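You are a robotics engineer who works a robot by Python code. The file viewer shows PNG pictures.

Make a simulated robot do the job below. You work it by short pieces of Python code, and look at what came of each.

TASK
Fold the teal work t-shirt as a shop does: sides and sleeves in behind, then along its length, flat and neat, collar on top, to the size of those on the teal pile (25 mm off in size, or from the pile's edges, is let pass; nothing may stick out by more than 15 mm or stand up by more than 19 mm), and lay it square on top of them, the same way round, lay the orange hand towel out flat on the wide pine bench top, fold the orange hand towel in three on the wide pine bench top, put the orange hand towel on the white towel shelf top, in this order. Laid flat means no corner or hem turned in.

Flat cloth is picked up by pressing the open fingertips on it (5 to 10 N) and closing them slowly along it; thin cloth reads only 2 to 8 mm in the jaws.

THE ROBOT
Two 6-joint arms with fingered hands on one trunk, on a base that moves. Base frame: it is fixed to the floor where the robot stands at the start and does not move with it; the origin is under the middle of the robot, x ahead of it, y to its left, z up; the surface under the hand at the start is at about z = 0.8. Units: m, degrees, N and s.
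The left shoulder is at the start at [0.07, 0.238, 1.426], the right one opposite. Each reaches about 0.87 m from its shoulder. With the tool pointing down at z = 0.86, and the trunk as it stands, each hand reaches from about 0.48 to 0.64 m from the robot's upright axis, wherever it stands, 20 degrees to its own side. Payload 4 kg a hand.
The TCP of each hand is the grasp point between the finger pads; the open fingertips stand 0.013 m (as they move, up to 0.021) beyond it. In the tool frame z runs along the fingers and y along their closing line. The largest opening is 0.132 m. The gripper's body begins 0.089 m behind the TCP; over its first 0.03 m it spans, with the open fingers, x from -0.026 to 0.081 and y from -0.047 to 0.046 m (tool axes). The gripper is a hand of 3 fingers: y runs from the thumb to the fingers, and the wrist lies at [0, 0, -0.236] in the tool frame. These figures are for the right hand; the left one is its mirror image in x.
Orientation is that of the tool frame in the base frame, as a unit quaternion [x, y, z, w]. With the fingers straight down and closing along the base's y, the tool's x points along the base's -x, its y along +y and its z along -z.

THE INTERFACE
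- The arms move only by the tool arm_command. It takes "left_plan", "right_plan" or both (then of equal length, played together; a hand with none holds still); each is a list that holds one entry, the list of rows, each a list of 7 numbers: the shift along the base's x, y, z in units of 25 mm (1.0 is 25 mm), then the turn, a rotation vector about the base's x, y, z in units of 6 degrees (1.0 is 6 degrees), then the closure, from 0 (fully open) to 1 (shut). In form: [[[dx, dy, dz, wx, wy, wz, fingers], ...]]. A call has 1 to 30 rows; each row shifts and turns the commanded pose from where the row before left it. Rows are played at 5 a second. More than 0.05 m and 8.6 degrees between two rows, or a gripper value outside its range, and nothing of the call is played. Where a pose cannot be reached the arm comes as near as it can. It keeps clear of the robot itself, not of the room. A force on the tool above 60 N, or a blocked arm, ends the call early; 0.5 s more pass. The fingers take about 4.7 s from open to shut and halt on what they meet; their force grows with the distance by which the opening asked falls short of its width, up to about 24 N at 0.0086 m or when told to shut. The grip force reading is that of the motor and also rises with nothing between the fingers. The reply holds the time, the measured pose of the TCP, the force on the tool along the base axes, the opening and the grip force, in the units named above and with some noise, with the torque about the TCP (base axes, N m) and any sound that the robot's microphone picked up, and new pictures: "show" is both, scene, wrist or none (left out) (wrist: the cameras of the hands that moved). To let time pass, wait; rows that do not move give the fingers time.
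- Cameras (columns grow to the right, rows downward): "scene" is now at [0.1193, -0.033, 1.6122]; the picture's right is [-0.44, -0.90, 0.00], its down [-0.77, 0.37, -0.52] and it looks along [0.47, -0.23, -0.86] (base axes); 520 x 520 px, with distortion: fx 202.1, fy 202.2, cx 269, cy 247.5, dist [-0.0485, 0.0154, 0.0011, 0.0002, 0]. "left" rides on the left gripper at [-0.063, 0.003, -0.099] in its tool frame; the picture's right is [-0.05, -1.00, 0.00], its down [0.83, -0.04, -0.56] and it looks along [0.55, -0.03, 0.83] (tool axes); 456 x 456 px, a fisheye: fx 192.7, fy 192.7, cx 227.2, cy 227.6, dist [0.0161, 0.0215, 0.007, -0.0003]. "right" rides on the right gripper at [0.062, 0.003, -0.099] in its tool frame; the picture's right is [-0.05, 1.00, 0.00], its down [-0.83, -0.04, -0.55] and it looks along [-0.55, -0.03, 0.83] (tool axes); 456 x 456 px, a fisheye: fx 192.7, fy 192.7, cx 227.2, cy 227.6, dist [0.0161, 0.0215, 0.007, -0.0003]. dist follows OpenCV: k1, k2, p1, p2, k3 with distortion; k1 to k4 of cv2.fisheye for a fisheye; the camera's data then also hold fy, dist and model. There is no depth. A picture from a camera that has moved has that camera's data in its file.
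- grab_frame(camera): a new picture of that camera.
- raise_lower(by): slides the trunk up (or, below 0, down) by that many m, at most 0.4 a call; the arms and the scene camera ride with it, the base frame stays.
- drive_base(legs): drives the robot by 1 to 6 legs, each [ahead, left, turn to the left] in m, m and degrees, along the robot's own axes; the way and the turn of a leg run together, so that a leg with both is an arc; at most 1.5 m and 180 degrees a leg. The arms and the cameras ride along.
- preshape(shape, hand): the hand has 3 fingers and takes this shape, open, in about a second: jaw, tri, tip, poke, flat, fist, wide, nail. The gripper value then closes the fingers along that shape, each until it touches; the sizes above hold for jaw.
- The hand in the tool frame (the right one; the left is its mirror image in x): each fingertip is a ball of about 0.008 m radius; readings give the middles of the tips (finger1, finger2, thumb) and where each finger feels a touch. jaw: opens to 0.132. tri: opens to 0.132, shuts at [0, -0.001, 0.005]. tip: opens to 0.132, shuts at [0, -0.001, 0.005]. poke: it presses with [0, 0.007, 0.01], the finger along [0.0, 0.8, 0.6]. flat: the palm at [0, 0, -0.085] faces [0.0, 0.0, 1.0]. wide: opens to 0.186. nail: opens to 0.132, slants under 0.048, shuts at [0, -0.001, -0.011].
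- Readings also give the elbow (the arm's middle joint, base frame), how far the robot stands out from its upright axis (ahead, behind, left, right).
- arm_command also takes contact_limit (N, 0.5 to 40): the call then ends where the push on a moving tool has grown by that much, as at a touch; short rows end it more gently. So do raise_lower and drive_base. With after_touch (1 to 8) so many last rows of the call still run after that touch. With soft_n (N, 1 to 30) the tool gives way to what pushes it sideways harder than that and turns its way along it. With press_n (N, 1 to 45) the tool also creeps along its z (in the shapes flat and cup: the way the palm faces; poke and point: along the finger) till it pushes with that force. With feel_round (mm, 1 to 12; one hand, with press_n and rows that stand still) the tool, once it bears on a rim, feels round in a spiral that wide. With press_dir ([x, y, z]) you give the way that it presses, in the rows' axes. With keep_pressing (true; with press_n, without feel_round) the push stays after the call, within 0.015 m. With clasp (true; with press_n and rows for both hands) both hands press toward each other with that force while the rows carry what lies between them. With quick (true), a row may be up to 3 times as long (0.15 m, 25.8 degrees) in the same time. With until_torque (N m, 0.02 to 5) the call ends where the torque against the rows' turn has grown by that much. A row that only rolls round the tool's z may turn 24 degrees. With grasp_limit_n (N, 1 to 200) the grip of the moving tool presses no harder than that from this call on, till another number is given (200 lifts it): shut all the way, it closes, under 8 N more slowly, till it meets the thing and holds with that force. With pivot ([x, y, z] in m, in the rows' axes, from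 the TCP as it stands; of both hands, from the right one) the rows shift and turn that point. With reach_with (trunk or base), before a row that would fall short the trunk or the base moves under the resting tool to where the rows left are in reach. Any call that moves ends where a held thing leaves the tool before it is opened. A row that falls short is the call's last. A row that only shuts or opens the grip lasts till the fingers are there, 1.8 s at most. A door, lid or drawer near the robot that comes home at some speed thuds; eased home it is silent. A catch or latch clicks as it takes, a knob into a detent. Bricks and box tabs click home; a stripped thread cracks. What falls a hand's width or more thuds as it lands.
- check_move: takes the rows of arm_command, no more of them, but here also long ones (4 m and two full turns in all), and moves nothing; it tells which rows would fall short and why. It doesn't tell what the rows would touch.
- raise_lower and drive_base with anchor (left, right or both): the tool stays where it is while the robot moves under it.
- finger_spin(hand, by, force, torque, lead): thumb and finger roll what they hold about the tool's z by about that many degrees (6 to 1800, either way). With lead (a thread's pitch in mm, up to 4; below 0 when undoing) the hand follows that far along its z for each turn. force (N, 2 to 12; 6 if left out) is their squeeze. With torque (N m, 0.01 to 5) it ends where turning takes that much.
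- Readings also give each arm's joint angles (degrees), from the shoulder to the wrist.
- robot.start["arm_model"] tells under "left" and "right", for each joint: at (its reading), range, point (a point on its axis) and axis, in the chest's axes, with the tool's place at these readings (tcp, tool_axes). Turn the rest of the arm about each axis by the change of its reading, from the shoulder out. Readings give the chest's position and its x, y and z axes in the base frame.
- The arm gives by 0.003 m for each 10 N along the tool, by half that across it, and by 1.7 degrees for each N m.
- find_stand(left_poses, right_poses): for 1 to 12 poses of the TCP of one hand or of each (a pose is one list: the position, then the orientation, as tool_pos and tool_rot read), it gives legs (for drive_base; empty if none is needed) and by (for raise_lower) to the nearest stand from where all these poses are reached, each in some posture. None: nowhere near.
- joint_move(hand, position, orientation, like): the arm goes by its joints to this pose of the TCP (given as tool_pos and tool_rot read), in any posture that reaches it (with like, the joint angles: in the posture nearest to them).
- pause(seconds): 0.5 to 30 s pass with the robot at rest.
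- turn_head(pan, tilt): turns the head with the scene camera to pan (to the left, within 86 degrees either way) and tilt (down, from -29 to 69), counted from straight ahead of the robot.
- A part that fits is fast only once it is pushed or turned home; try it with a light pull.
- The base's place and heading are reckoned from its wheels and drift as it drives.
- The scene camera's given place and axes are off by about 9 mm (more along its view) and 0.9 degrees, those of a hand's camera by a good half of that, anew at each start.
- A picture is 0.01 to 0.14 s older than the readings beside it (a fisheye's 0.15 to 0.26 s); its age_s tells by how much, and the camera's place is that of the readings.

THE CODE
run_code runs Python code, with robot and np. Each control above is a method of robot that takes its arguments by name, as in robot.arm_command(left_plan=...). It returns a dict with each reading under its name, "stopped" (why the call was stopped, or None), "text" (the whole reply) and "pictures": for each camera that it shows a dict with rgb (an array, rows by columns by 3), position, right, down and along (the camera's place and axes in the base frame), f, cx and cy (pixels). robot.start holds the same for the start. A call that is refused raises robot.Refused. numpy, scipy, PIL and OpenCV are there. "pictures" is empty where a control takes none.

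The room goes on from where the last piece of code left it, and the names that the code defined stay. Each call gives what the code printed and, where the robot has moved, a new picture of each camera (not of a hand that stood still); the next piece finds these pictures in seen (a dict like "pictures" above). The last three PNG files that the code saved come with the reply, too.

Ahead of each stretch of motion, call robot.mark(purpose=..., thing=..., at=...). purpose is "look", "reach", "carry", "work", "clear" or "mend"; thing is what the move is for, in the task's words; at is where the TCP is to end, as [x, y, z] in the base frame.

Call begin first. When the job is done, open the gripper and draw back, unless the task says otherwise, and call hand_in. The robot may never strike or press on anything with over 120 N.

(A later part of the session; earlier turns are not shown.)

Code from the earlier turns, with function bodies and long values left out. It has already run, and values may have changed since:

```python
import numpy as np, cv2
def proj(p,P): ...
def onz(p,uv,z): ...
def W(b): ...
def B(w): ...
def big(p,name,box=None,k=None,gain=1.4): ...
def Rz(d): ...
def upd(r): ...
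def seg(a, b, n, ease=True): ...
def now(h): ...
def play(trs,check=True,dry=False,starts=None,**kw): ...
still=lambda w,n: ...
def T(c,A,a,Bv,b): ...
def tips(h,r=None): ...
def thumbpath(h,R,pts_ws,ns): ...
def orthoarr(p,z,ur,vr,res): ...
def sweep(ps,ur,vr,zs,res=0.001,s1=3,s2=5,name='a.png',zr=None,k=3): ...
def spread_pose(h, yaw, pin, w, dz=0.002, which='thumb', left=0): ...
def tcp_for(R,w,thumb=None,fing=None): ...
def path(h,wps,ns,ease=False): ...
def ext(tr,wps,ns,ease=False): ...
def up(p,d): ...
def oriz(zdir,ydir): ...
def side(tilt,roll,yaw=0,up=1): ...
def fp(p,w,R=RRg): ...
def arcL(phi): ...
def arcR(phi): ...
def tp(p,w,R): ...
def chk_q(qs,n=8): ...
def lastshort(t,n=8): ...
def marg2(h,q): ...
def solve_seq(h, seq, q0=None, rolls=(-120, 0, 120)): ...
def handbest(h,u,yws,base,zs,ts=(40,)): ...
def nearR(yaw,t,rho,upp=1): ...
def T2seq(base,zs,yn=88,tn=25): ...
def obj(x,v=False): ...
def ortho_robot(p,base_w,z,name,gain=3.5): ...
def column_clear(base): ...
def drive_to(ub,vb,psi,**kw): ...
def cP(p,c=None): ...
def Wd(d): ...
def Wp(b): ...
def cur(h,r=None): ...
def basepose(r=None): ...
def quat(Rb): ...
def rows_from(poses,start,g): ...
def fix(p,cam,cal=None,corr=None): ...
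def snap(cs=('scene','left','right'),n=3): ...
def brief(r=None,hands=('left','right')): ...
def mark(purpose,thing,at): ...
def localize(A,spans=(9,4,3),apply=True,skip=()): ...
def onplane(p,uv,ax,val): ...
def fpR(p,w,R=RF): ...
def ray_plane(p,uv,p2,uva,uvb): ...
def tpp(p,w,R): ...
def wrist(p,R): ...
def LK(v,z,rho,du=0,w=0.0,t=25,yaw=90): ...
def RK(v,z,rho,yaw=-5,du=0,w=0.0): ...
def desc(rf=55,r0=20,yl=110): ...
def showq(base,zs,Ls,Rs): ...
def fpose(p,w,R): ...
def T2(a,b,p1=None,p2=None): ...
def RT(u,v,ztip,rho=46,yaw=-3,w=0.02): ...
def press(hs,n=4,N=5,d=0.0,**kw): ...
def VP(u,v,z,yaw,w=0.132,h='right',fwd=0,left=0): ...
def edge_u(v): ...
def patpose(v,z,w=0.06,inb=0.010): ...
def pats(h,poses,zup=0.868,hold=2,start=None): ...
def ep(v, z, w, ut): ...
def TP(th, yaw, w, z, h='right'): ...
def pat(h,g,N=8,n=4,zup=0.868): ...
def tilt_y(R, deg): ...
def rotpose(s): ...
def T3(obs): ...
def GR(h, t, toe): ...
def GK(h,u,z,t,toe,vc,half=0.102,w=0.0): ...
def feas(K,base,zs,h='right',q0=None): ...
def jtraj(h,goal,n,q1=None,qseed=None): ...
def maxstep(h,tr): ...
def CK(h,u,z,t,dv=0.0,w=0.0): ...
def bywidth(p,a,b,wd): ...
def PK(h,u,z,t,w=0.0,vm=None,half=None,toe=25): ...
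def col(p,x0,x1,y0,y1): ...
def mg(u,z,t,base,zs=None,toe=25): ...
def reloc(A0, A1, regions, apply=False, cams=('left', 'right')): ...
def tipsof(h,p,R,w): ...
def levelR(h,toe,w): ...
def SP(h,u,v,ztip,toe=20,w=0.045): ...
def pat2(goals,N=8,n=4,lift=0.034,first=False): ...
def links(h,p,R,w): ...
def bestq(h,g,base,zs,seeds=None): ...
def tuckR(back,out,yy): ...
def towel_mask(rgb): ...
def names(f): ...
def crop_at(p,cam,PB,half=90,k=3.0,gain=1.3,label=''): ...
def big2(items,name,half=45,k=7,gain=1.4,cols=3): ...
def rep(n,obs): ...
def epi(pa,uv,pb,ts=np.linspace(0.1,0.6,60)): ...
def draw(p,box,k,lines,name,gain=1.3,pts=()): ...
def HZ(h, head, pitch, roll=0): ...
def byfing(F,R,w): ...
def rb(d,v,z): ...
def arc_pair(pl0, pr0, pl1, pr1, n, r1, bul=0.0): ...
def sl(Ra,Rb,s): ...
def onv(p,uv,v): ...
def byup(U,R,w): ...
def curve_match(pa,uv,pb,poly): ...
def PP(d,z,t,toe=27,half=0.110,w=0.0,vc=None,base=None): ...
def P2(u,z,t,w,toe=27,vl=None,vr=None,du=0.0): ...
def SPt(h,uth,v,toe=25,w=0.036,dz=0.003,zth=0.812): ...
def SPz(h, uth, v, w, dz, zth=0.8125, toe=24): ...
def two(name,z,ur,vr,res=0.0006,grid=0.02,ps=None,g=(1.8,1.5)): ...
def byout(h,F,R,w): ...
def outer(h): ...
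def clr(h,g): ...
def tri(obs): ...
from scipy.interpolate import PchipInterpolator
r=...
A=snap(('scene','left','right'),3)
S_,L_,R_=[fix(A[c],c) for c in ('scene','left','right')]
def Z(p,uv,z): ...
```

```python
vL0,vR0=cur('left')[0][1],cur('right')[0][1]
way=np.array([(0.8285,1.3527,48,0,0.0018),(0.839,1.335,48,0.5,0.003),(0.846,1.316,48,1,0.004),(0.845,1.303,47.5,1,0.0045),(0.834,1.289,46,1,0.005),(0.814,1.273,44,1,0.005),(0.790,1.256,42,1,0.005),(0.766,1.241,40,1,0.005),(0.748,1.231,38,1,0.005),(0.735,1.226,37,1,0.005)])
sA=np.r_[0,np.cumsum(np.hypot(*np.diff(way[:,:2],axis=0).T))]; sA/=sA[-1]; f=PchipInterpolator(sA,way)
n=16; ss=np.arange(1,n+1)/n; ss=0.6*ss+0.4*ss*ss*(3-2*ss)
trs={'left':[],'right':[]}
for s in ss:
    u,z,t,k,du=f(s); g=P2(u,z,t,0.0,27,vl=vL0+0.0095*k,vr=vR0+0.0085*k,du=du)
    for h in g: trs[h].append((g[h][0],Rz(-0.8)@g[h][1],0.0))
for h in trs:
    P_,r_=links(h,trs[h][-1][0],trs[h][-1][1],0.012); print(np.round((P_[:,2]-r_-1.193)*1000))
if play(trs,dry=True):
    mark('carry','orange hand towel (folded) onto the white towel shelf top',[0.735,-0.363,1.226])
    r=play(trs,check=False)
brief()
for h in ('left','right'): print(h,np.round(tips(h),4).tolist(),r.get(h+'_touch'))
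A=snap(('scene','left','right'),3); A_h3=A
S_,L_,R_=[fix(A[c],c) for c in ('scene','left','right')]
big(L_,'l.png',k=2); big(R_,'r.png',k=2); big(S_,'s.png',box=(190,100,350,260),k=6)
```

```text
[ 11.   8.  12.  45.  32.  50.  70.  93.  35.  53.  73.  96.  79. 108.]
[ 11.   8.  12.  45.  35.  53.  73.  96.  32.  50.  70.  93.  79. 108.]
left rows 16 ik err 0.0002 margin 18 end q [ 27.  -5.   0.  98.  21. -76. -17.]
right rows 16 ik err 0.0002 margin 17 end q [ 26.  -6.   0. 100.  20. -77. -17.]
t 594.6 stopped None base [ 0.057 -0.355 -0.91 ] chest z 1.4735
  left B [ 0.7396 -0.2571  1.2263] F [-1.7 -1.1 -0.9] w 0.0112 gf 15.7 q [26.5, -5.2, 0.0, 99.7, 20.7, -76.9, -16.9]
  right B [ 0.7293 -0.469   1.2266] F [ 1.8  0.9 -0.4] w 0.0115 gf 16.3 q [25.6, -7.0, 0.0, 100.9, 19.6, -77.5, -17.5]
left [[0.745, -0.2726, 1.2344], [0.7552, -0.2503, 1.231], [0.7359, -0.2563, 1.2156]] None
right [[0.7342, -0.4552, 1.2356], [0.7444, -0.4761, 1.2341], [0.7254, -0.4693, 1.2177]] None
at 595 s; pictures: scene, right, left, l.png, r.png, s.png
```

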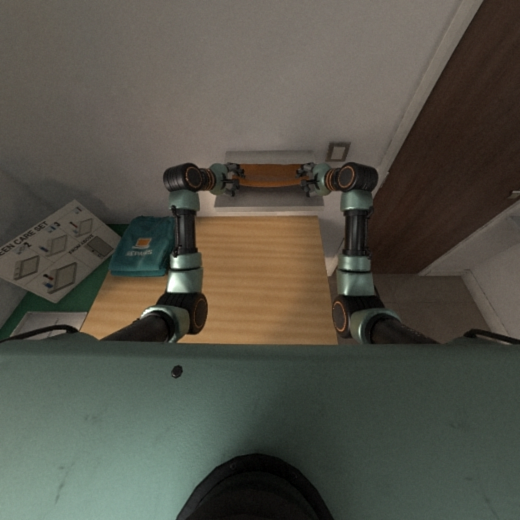

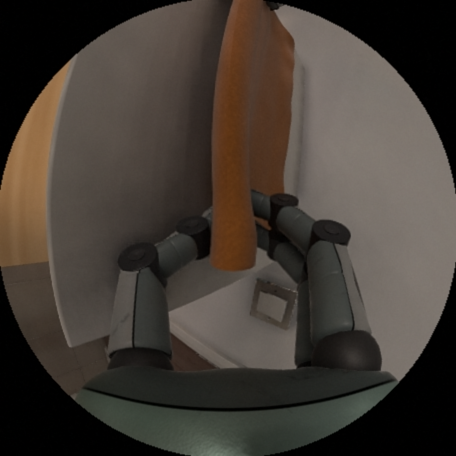

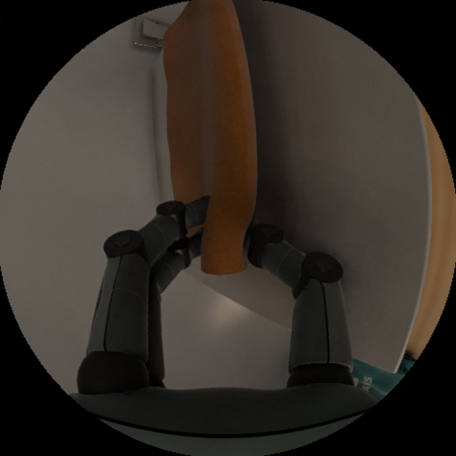

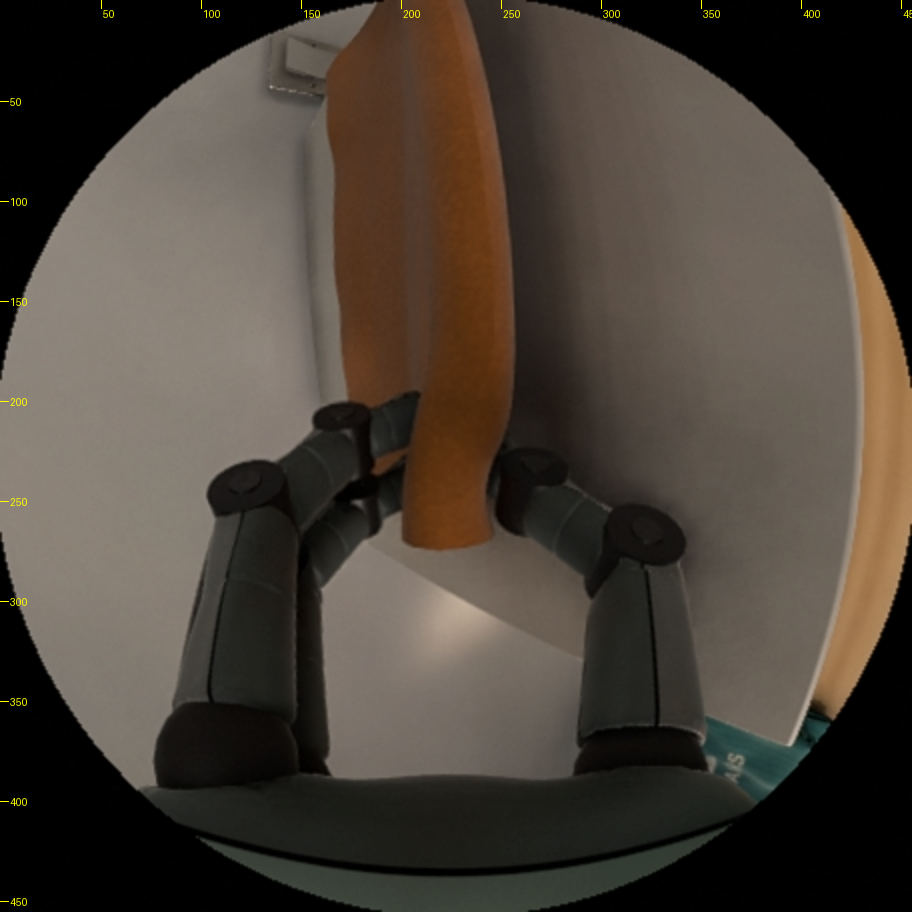

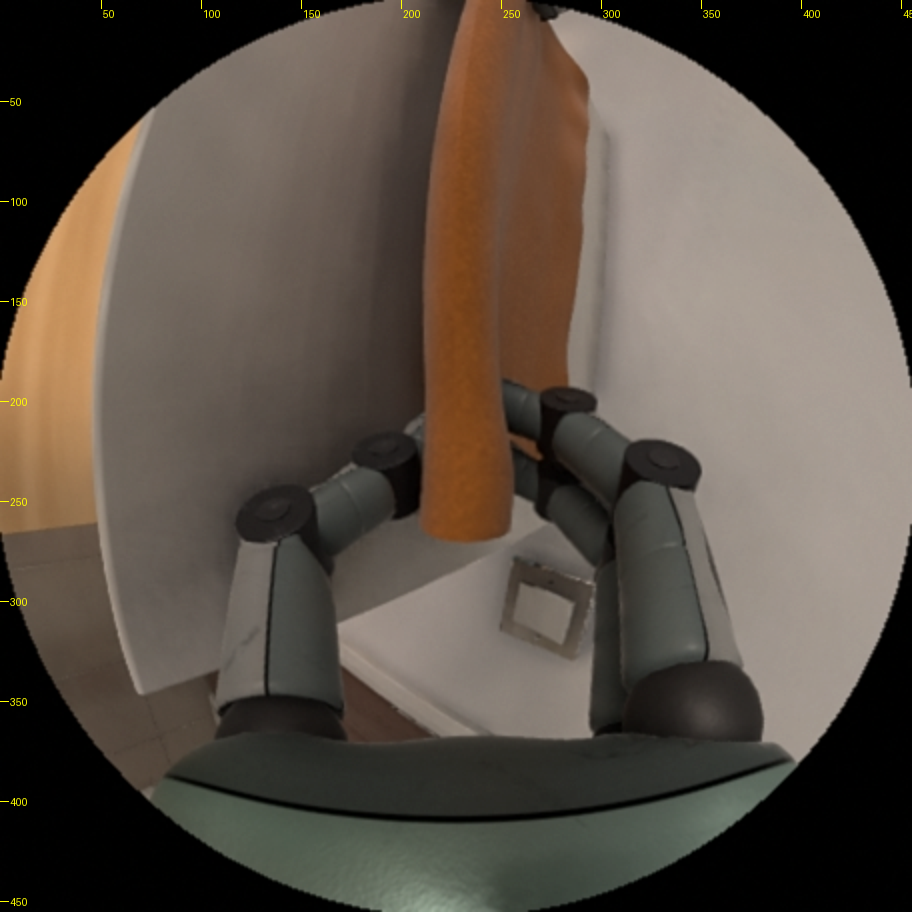

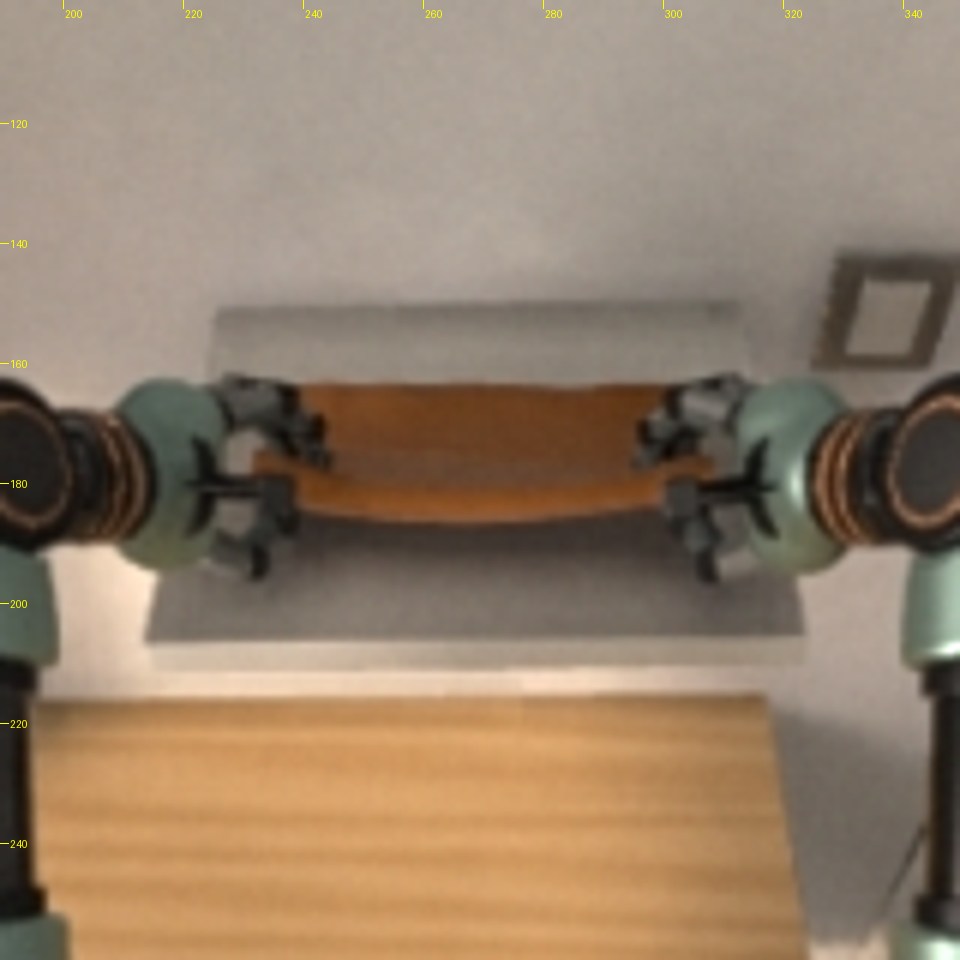

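```python
print(onv(L_,(395,372),-0.174),onv(R_,(70.5,346.5),-0.539))
trs={}
for h in ('left','right'):
    a=now(h); sg=1 if h=='left' else -1
    T0=tipsof(h,a[0],a[1],0.012)[2]; tr=[]
    dirn=np.array([-0.48,sg*0.877,0])
    seq=[(0,0.017),(0,0.022),(0,0.028),(0.002,0.033),(0.007,0.038),(0.015,0.042),(0.025,0.045),(0.036,0.045),(0.046,0.045),(0.054,0.045),(0.058,0.045)]
    for d_,w in seq: tr.append(tpp(T0+dirn*d_+[0,0,-0.001],w,a[1]))
    trs[h]=tr
    P_,r_=links(h,*tr[-1]); print(np.round(tr[-1][0],3),np.round((P_[:,2]-r_-1.193)*1000))
if play(trs,dry=True):
    mark('clear','orange hand towel',[0.72,-0.363,1.24])
    r=play(trs,check=False)
brief()
for h in ('left','right'): print(h,np.round(tips(h),4).tolist(),r.get(h+'_touch'))
A=snap(('scene','left','right'),3); A_h4=A
S_,L_,R_=[fix(A[c],c) for c in ('scene','left','right')]
big(L_,'l.png',k=2,gain=1.8); big(R_,'r.png',k=2); big(S_,'s.png',box=(190,100,350,260),k=6)
```

```text
[ 0.6411 -0.174   1.1974] [ 0.6353 -0.539   1.1987]
[ 0.721 -0.209  1.238] [ 10.   7.  11.  58.  58.  76.  96. 106.  61.  79.  99. 109.  92. 121.]
[ 0.711 -0.517  1.239] [ 10.   8.  12.  58.  61.  79.  99. 109.  58.  76.  96. 106.  92. 120.]
left rows 11 ik err 0.0002 margin 17 end q [ 25.   4.   0. 104.  29. -79. -14.]
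right rows 11 ik err 0.0002 margin 16 end q [ 25.   3.   0. 105.  29. -79. -14.]
t 597.3 stopped None base [ 0.057 -0.355 -0.91 ] chest z 1.4735
  left B [ 0.7207 -0.2086  1.2379] F [-1.8  0.7 -0.7] w 0.0445 gf 0.0 q [24.6, 4.6, 0.0, 105.2, 29.6, -79.4, -13.3]
  right B [ 0.7113 -0.5179  1.2379] F [ 0.9 -1.2  0. ] w 0.0442 gf 0.1 q [24.2, 3.1, 0.0, 106.0, 28.7, -79.9, -13.9]
left [[0.7356, -0.2256, 1.2603], [0.7469, -0.2051, 1.2581], [0.7062, -0.205, 1.2102]] None
right [[0.728, -0.5005, 1.2616], [0.7378, -0.5222, 1.2585], [0.6967, -0.5211, 1.2102]] None
at 597 s; pictures: scene, right, left, l.png, r.png, s.png
```

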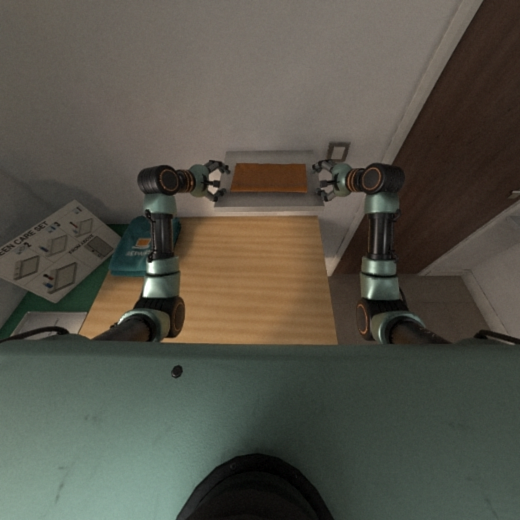

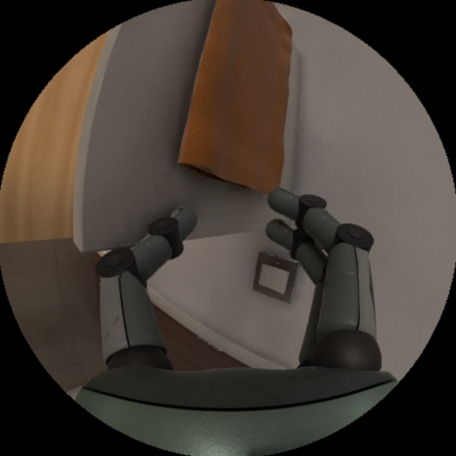

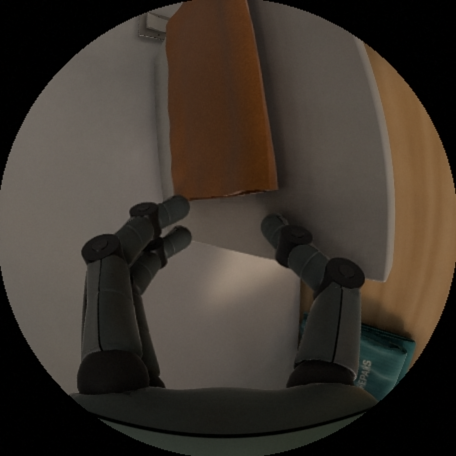

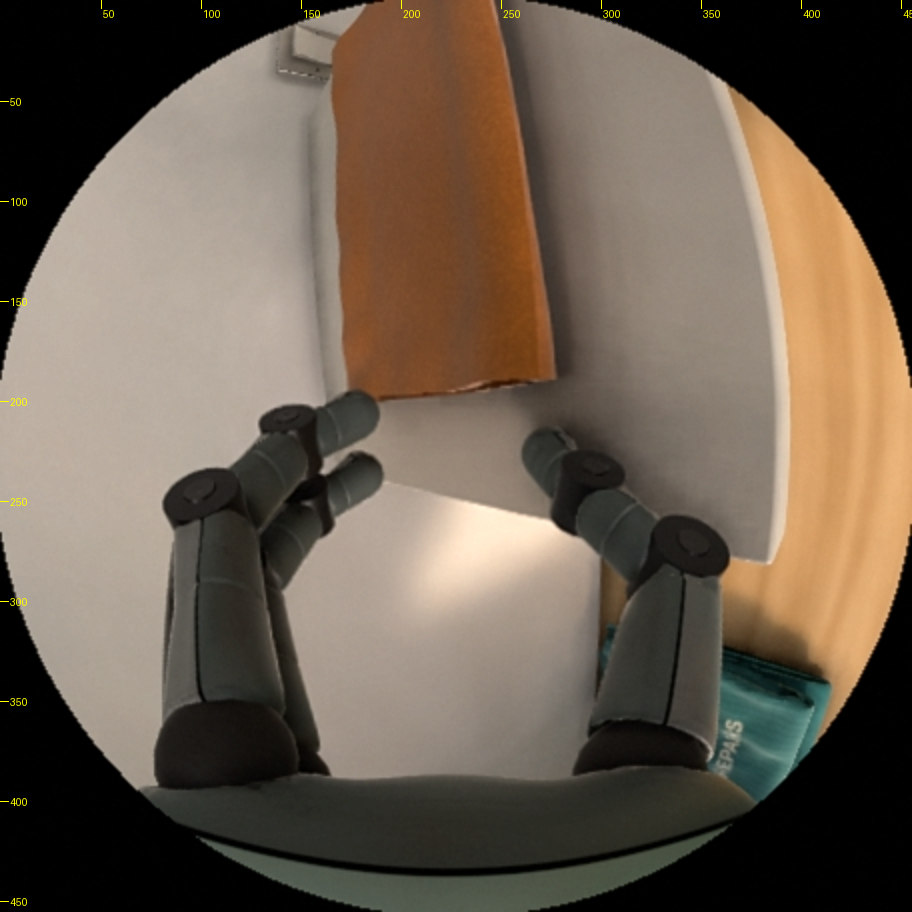

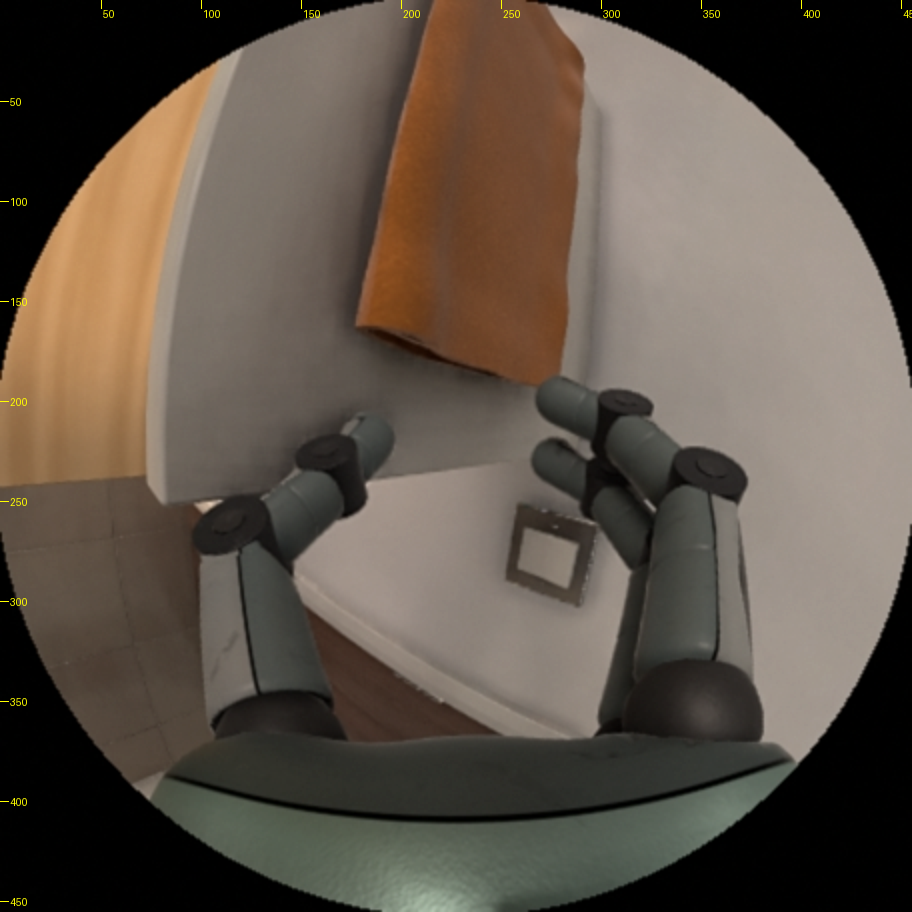

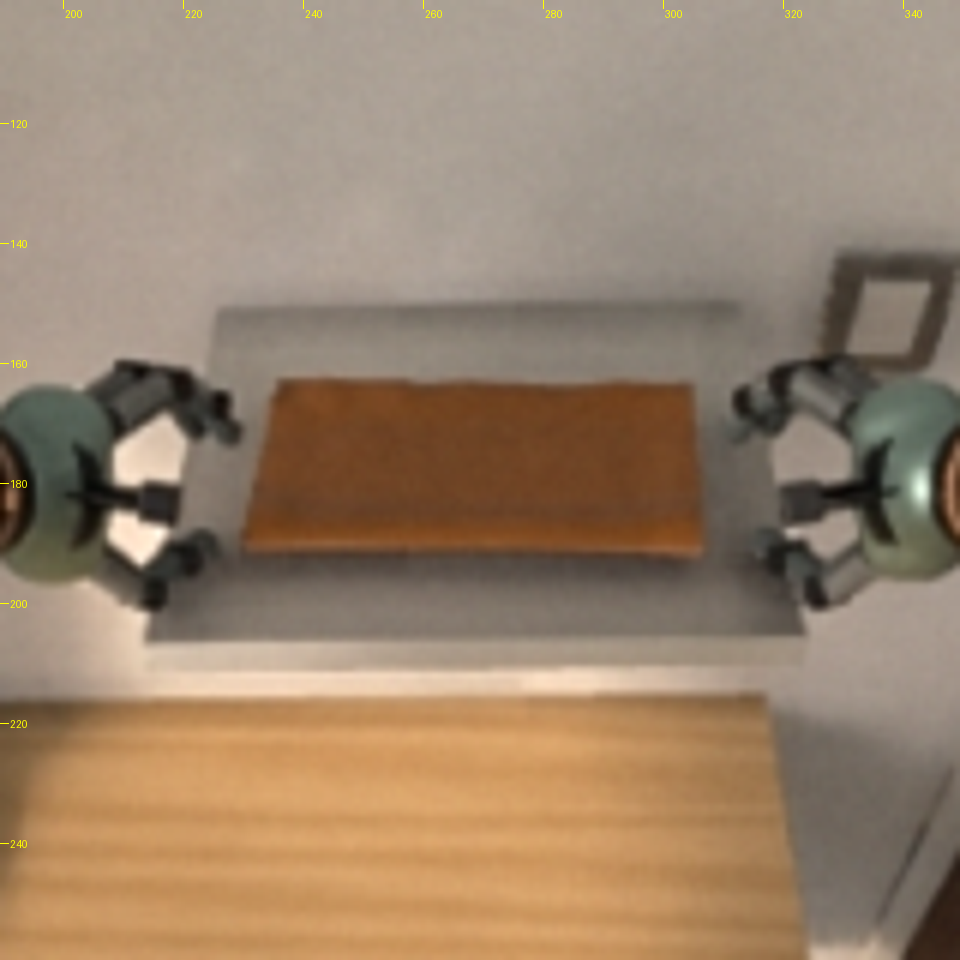

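```python
for nm,uv in [('NL',(230,191.3)),('NR',(306.7,192)),('FL',(235.7,162.7)),('FR',(305,163.5))]: print(nm,Z(S_,uv,1.207),Z(S_,uv,1.216))
print('far L',T3([(R_,(291.5,32)),(S_,(235.7,162.7))]),'far R',T3([(L_,(165.5,21)),(S_,(305,163.5))]),T3([(L_,(165.5,21)),(R_,(279,193))]))
print('near L',T3([(L_,(277.5,188.5)),(S_,(230,191.3))]),'near R',T3([(R_,(177.5,162)),(S_,(306.7,192))]))
big(L_,'l.png',box=(160,130,300,220),k=7,gain=2.6); big(R_,'r.png',box=(160,120,300,210),k=7,gain=2.0)
two('t.png',1.210,(0.6,0.96),(-0.56,-0.15),res=0.0006,grid=0.02)
```

```text
NL [ 0.7048 -0.2271  1.207 ] [ 0.6947 -0.2296  1.216 ]
NR [ 0.6934 -0.4833  1.207 ] [ 0.6834 -0.4809  1.216 ]
FL [ 0.8631 -0.2334  1.207 ] [ 0.8499 -0.2358  1.216 ]
FR [ 0.8484 -0.495   1.207 ] [ 0.8355 -0.4924  1.216 ]
far L (array([ 0.8418, -0.2375,  1.2221]), array([0.5, 0.5])) far R (array([ 0.8196, -0.4895,  1.2257]), array([1.2, 1.2])) (array([ 0.8223, -0.4941,  1.2241]), array([0.7, 0.7]))
near L (array([ 0.7029, -0.2269,  1.2079]), array([0.8, 0.8])) near R (array([ 0.6957, -0.4847,  1.2032]), array([1.4, 1.4]))
at 597 s; pictures: r.png, _t.png, t.png
```

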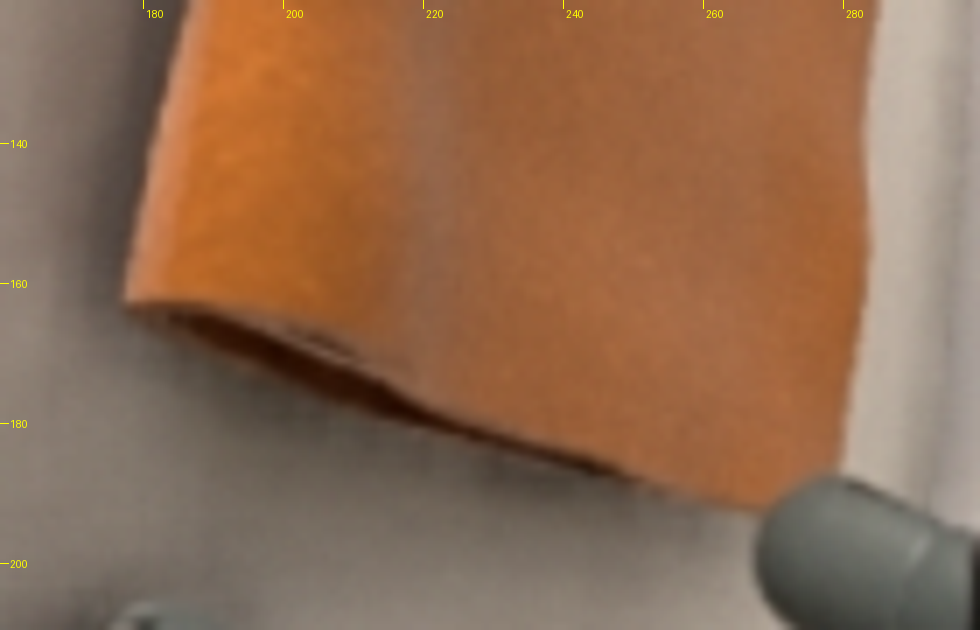

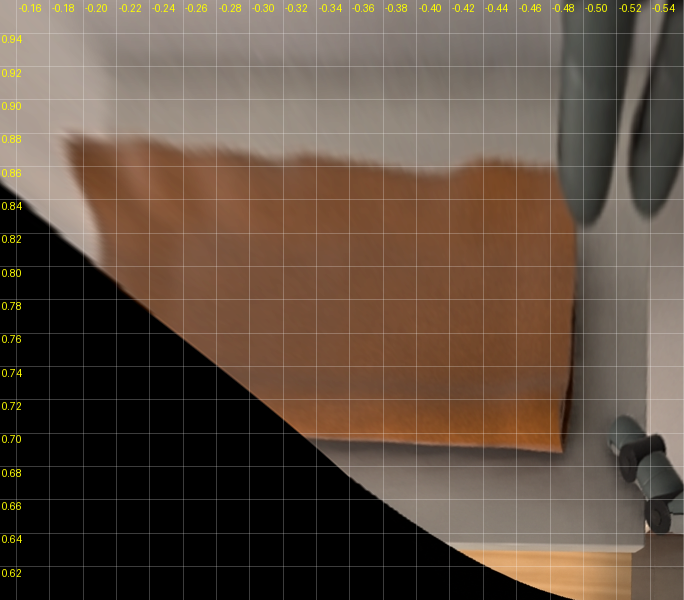

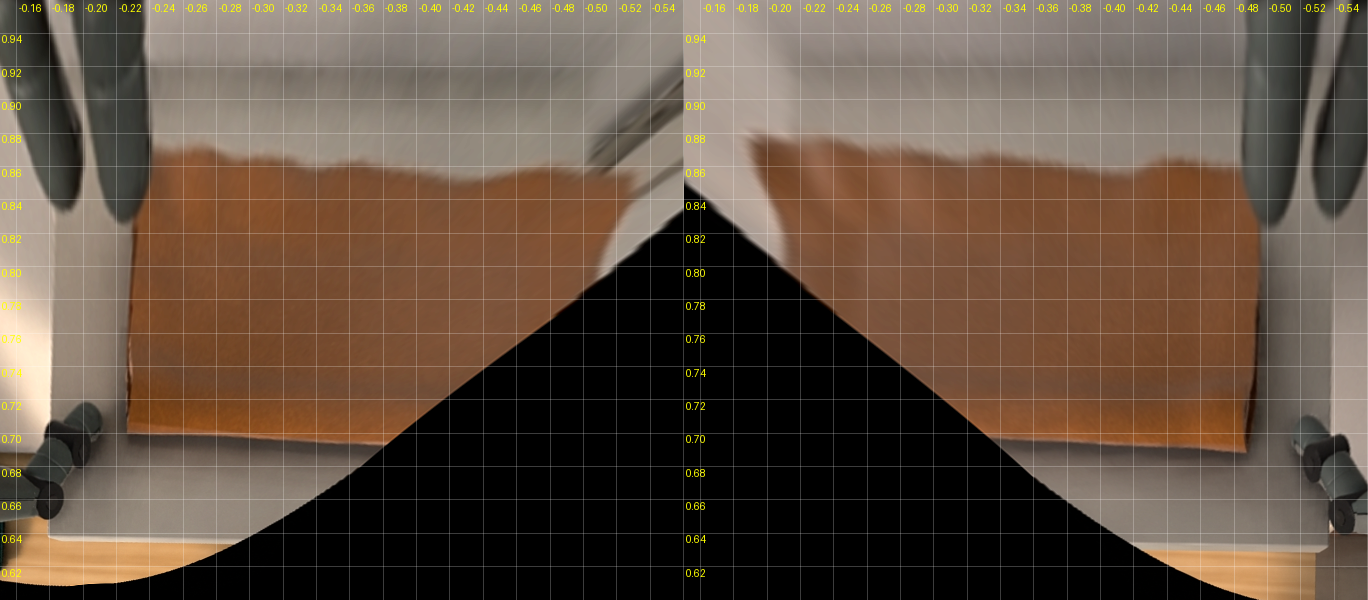

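```python
HV={'left':tpp(np.array([0.836,-0.256,1.252]),0.045,Rz(-1.5)@GR('left',45,27)),'right':tpp(np.array([0.824,-0.473,1.252]),0.045,Rz(-1.5)@GR('right',45,27))}
trs={}
for h in ('left','right'):
    a=now(h); g=HV[h]; tr=[]; n=8
    for i in range(1,n+1):
        s=i/n; e=s*s*(3-2*s); ez=1-(1-min(1,s/0.6))**2
        p=a[0]+(g[0]-a[0])*np.array([e,e*e*(3-2*e),ez]); tr.append((p,sl(a[1],g[1],e),0.045))
    trs[h]=tr
    if h=='left':
        for q in tr: P_,r_=links(h,*q); print(np.round(P_[0],3),np.round((P_[:4,2]-r_[:4]-1.197)*1000))
if play(trs,dry=True):
    mark('reach','orange hand towel, far corners',[0.845,-0.364,1.275])
    r=play(trs,check=False)
brief()
A=snap(('scene','left','right'),3); A_h5=A
S_,L_,R_=[fix(A[c],c) for c in ('scene','left','right')]
big(L_,'l.png',k=2,gain=2.2); big(R_,'r.png',k=2,gain=1.7)
two('t.png',1.212,(0.66,0.96),(-0.56,-0.15),res=0.0006,grid=0.02)
```

```text
[ 0.711 -0.206  1.225] [20. 18. 22. 68.]
[ 0.726 -0.209  1.237] [32. 29. 34. 81.]
[ 0.747 -0.217  1.245] [40. 38. 43. 90.]
[ 0.771 -0.231  1.25 ] [45. 43. 49. 97.]
[ 0.795 -0.244  1.251] [ 46.  45.  52. 100.]
[ 0.816 -0.253  1.251] [ 46.  46.  53. 102.]
[ 0.831 -0.256  1.252] [ 47.  47.  54. 103.]
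[ 0.836 -0.256  1.252] [ 47.  47.  55. 104.]
left rows 8 ik err 0.0 margin 20 end q [ 57.  -3.   0.  58.  24. -74. -16.]
right rows 8 ik err 0.0 margin 19 end q [ 55.  -4.   0.  62.  22. -75. -14.]
t 599.4 stopped None base [ 0.057 -0.355 -0.91 ] chest z 1.4736
  left B [ 0.8562 -0.2603  1.2775] F [-1.8  0.9 -0.9] w 0.0445 gf 0.2 q [56.3, -2.9, 0.0, 60.5, 23.7, -74.9, -16.1]
  right B [ 0.8433 -0.4699  1.2773] F [ 1.1 -1.3 -0.4] w 0.0442 gf 0.1 q [54.4, -4.5, 0.0, 64.3, 21.1, -76.3, -14.1]
at 599 s; pictures: scene, right, left, r.png, _t.png, t.png
```

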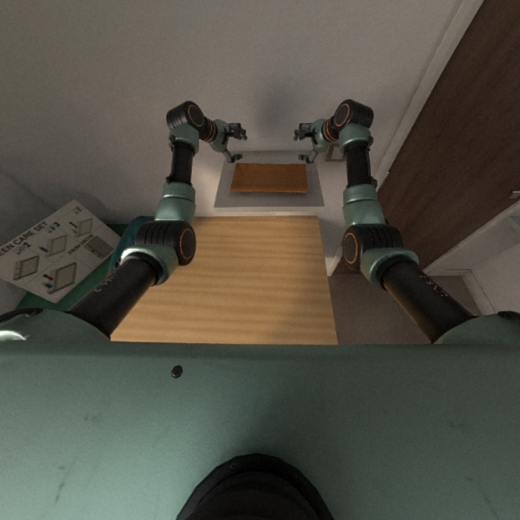

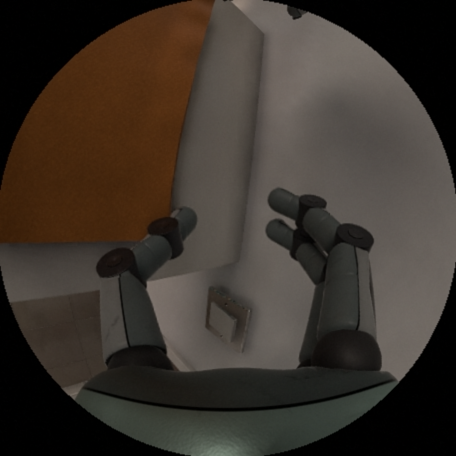

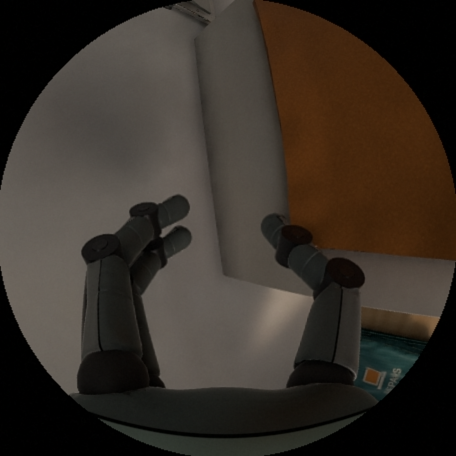

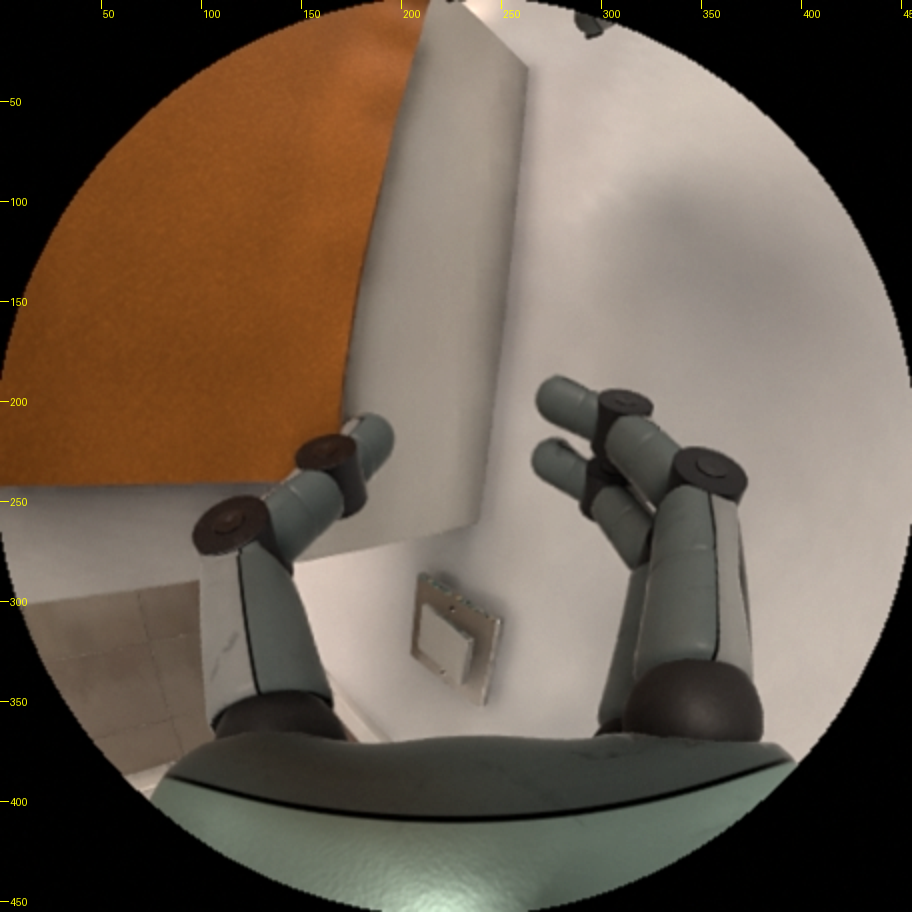

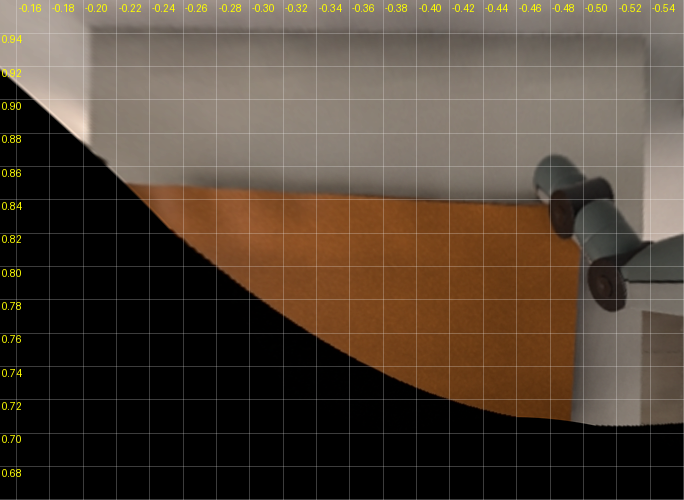

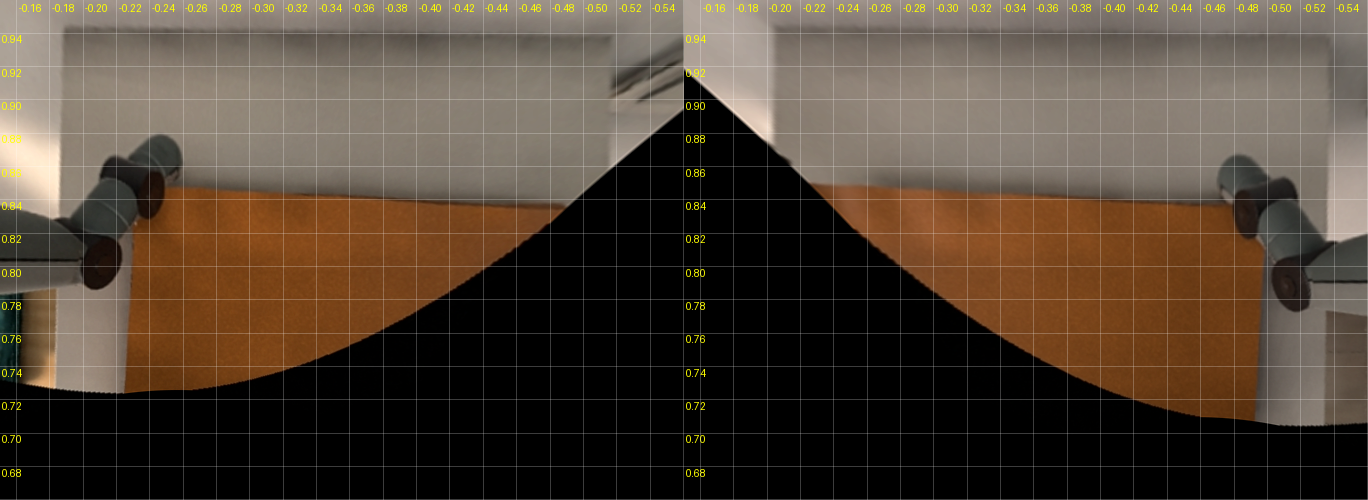

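```python
PT={'left':tpp(np.array([0.834,-0.254,1.2215]),0.045,Rz(-1.5)@GR('left',45,27)),'right':tpp(np.array([0.821,-0.475,1.2215]),0.045,Rz(-1.5)@GR('right',45,27))}
trs={h:seg(now(h),up(PT[h],0.006),3,False)+[PT[h]] for h in PT}
mark('work','orange hand towel: pat the far crease flat',[0.848,-0.364,1.243])
r=play(trs)
if r and not r['stopped']:
    r=press(['left','right'],5,6,0.002,press_dir=[0,0,-1])
brief()
for h in ('left','right'): print(h,np.round(tips(h),4).tolist(),r.get(h+'_touch'))
A=snap(('scene','left','right'),3); A_h6=A
S_,L_,R_=[fix(A[c],c) for c in ('scene','left','right')]
big(L_,'l.png',k=2,gain=2.2); big(R_,'r.png',k=2,gain=1.7)
```

```text
left rows 4 ik err 0.0001 margin 20 end q [ 54.  -3.   0.  58.  24. -71. -18.]
right rows 4 ik err 0.0001 margin 19 end q [ 52.  -4.   0.  62.  22. -72. -16.]
t 602.2 stopped None base [ 0.057 -0.355 -0.91 ] chest z 1.4736
  left B [ 0.8511 -0.2573  1.2397] F [-2.9  0.8  5.7] w 0.0438 gf 0.1 q [52.7, -2.5, 0.0, 59.9, 24.6, -71.3, -18.1]
  right B [ 0.8386 -0.4725  1.2407] F [ 1.3 -1.4  4.3] w 0.0445 gf 0.1 q [50.6, -4.2, 0.0, 64.0, 21.9, -72.4, -15.4]
left [[0.8686, -0.2746, 1.2599], [0.8798, -0.2542, 1.2561], [0.8337, -0.2535, 1.2156]] None
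right [[0.8587, -0.4555, 1.262], [0.8676, -0.4774, 1.2575], [0.8204, -0.4748, 1.2167]] None
at 602 s; pictures: scene, right, left, l.png, r.png
```

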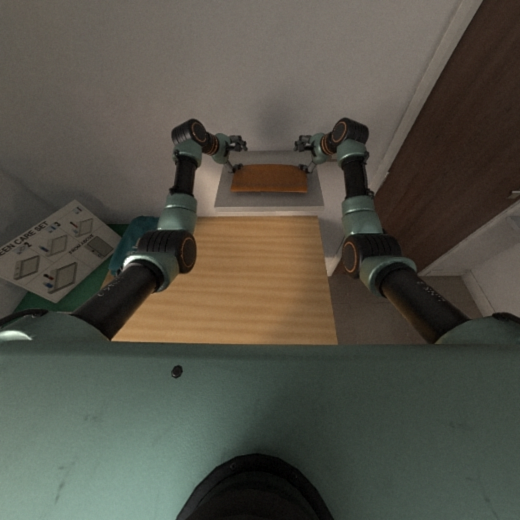

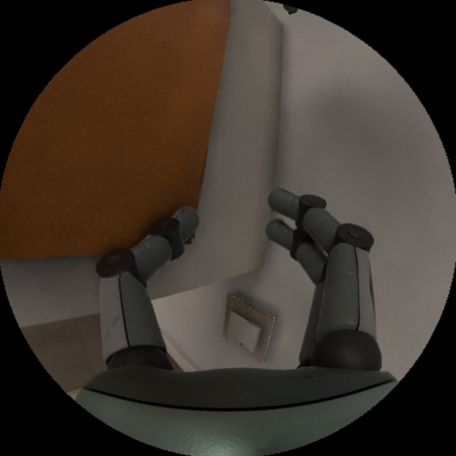

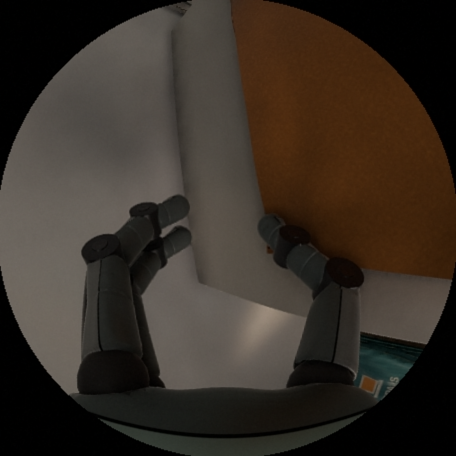

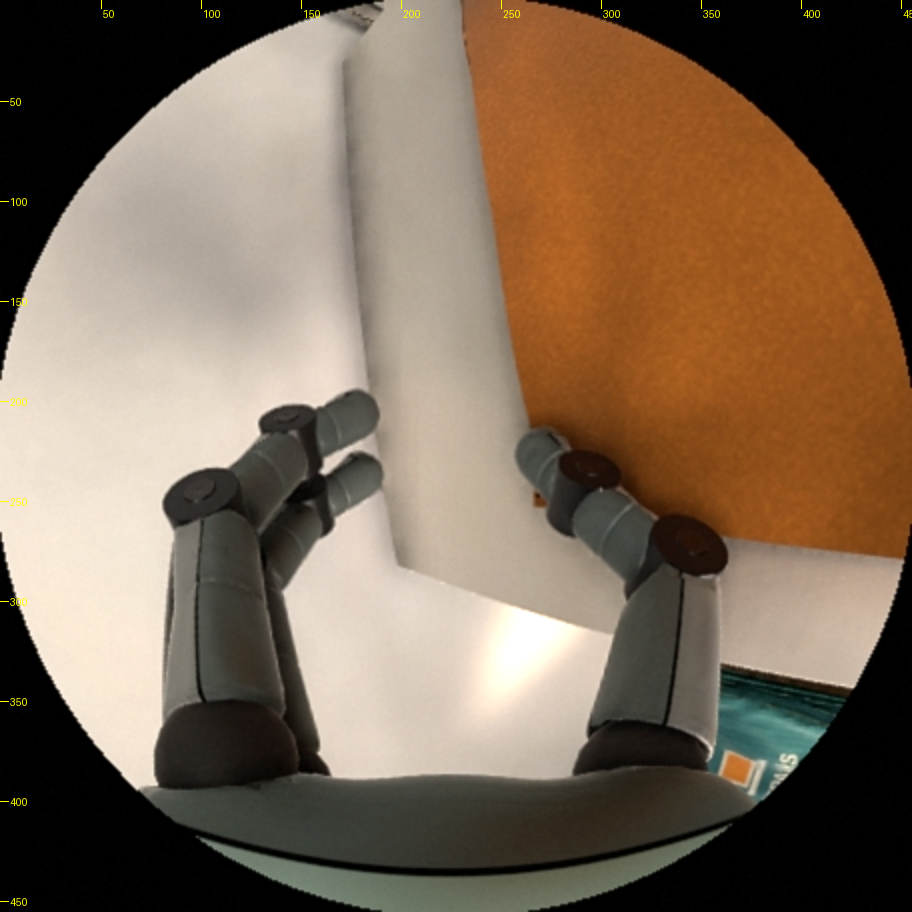

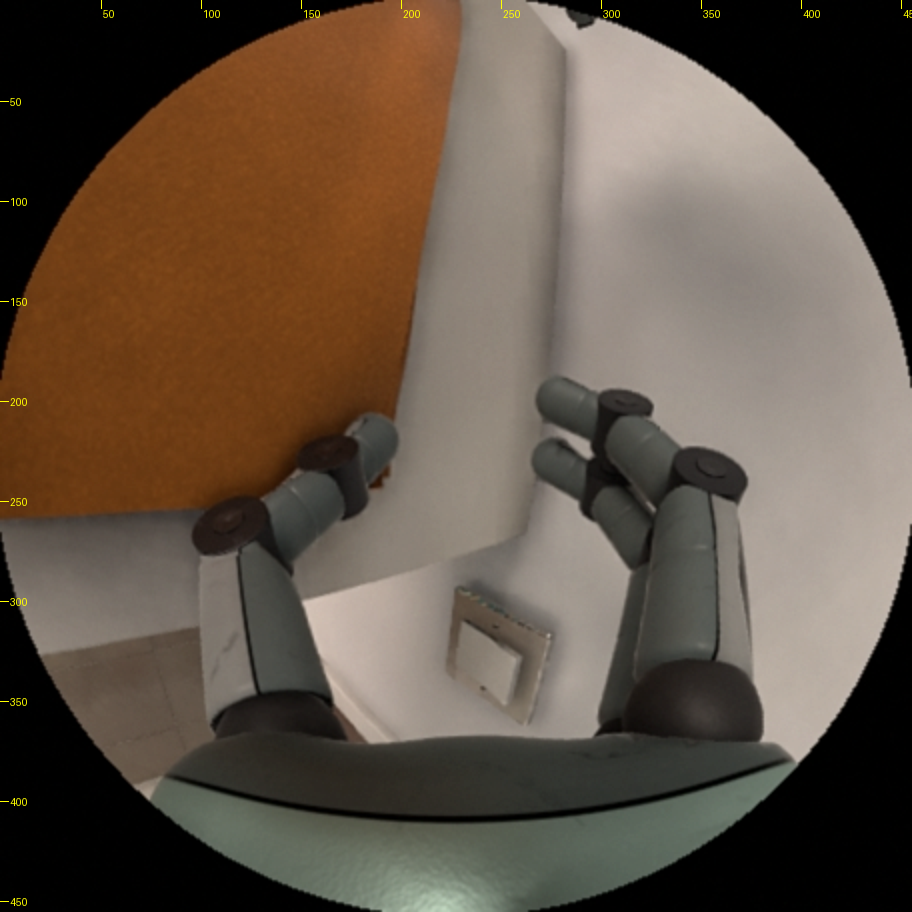

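```python
trs={}
for h in ('left','right'):
    a=now(h); sg=1 if h=='left' else -1; T0=tipsof(h,a[0],a[1],0.045)[2]; T1=np.array([0.66,-0.362+sg*0.175,1.255]); R1=GR(h,33,27); tr=[]; n=11
    for i in range(1,n+1):
        s=i/n; s2=max(0,(s-0.15)/0.85); e=s2*s2*(3-2*s2); ez=1-(1-min(1,s/0.35))**2
        tr.append(tpp(T0+(T1-T0)*np.array([e,e,ez]),0.045+0.05*max(0,(s-0.1)/0.9),sl(a[1],R1,e)))
    trs[h]=tr
    if h=='left':
        for q in tr: P_,r_=links(h,*q); print(np.round(P_[0],3),np.round((P_[:4,2]-r_[:4]-1.197)*1000))
if play(trs,dry=True):
    mark('clear','orange hand towel',[0.69,-0.362,1.30])
    r=play(trs,check=False)
brief()
A=snap(('scene','left','right'),4); A_h7=A
S_,L_,R_=[fix(A[c],c) for c in ('scene','left','right')]
big(L_,'l.png',k=2,gain=2.0); big(R_,'r.png',k=2,gain=1.6); big(S_,'s.png',box=(190,100,350,260),k=6)
```

```text
[ 0.833 -0.254  1.233] [28. 28. 35. 84.]
[ 0.832 -0.254  1.245] [40. 41. 48. 99.]
[ 0.823 -0.25   1.253] [ 48.  48.  55. 107.]
[ 0.806 -0.243  1.255] [ 50.  49.  56. 110.]
[ 0.782 -0.234  1.255] [ 50.  49.  55. 110.]
[ 0.755 -0.224  1.255] [ 50.  48.  53. 110.]
[ 0.728 -0.213  1.255] [ 50.  48.  52. 110.]
[ 0.702 -0.203  1.255] [ 50.  47.  51. 110.]
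[ 0.68  -0.195  1.255] [ 50.  46.  49. 111.]
[ 0.666 -0.189  1.255] [ 50.  46.  49. 112.]
[ 0.66  -0.187  1.255] [ 50.  46.  48. 114.]
left rows 11 ik err 0.0002 margin 20 end q [ 25.   9.   0. 117.  32. -85.  -7.]
right rows 11 ik err 0.0002 margin 19 end q [ 26.   8.   0. 115.  33. -85.  -9.]
t 604.9 stopped None base [ 0.057 -0.355 -0.91 ] chest z 1.4735
  left B [ 0.6871 -0.1937  1.2999] F [-1.6  0.9 -0.5] w 0.0922 gf 0.0 q [24.4, 9.3, 0.0, 117.3, 32.3, -85.0, -6.9]
  right B [ 0.6875 -0.5295  1.3012] F [ 0.9 -1.5  0.2] w 0.0931 gf 0.1 q [26.0, 7.7, 0.0, 115.0, 33.0, -85.4, -9.2]
at 605 s; pictures: scene, right, left, l.png, r.png, s.png
```

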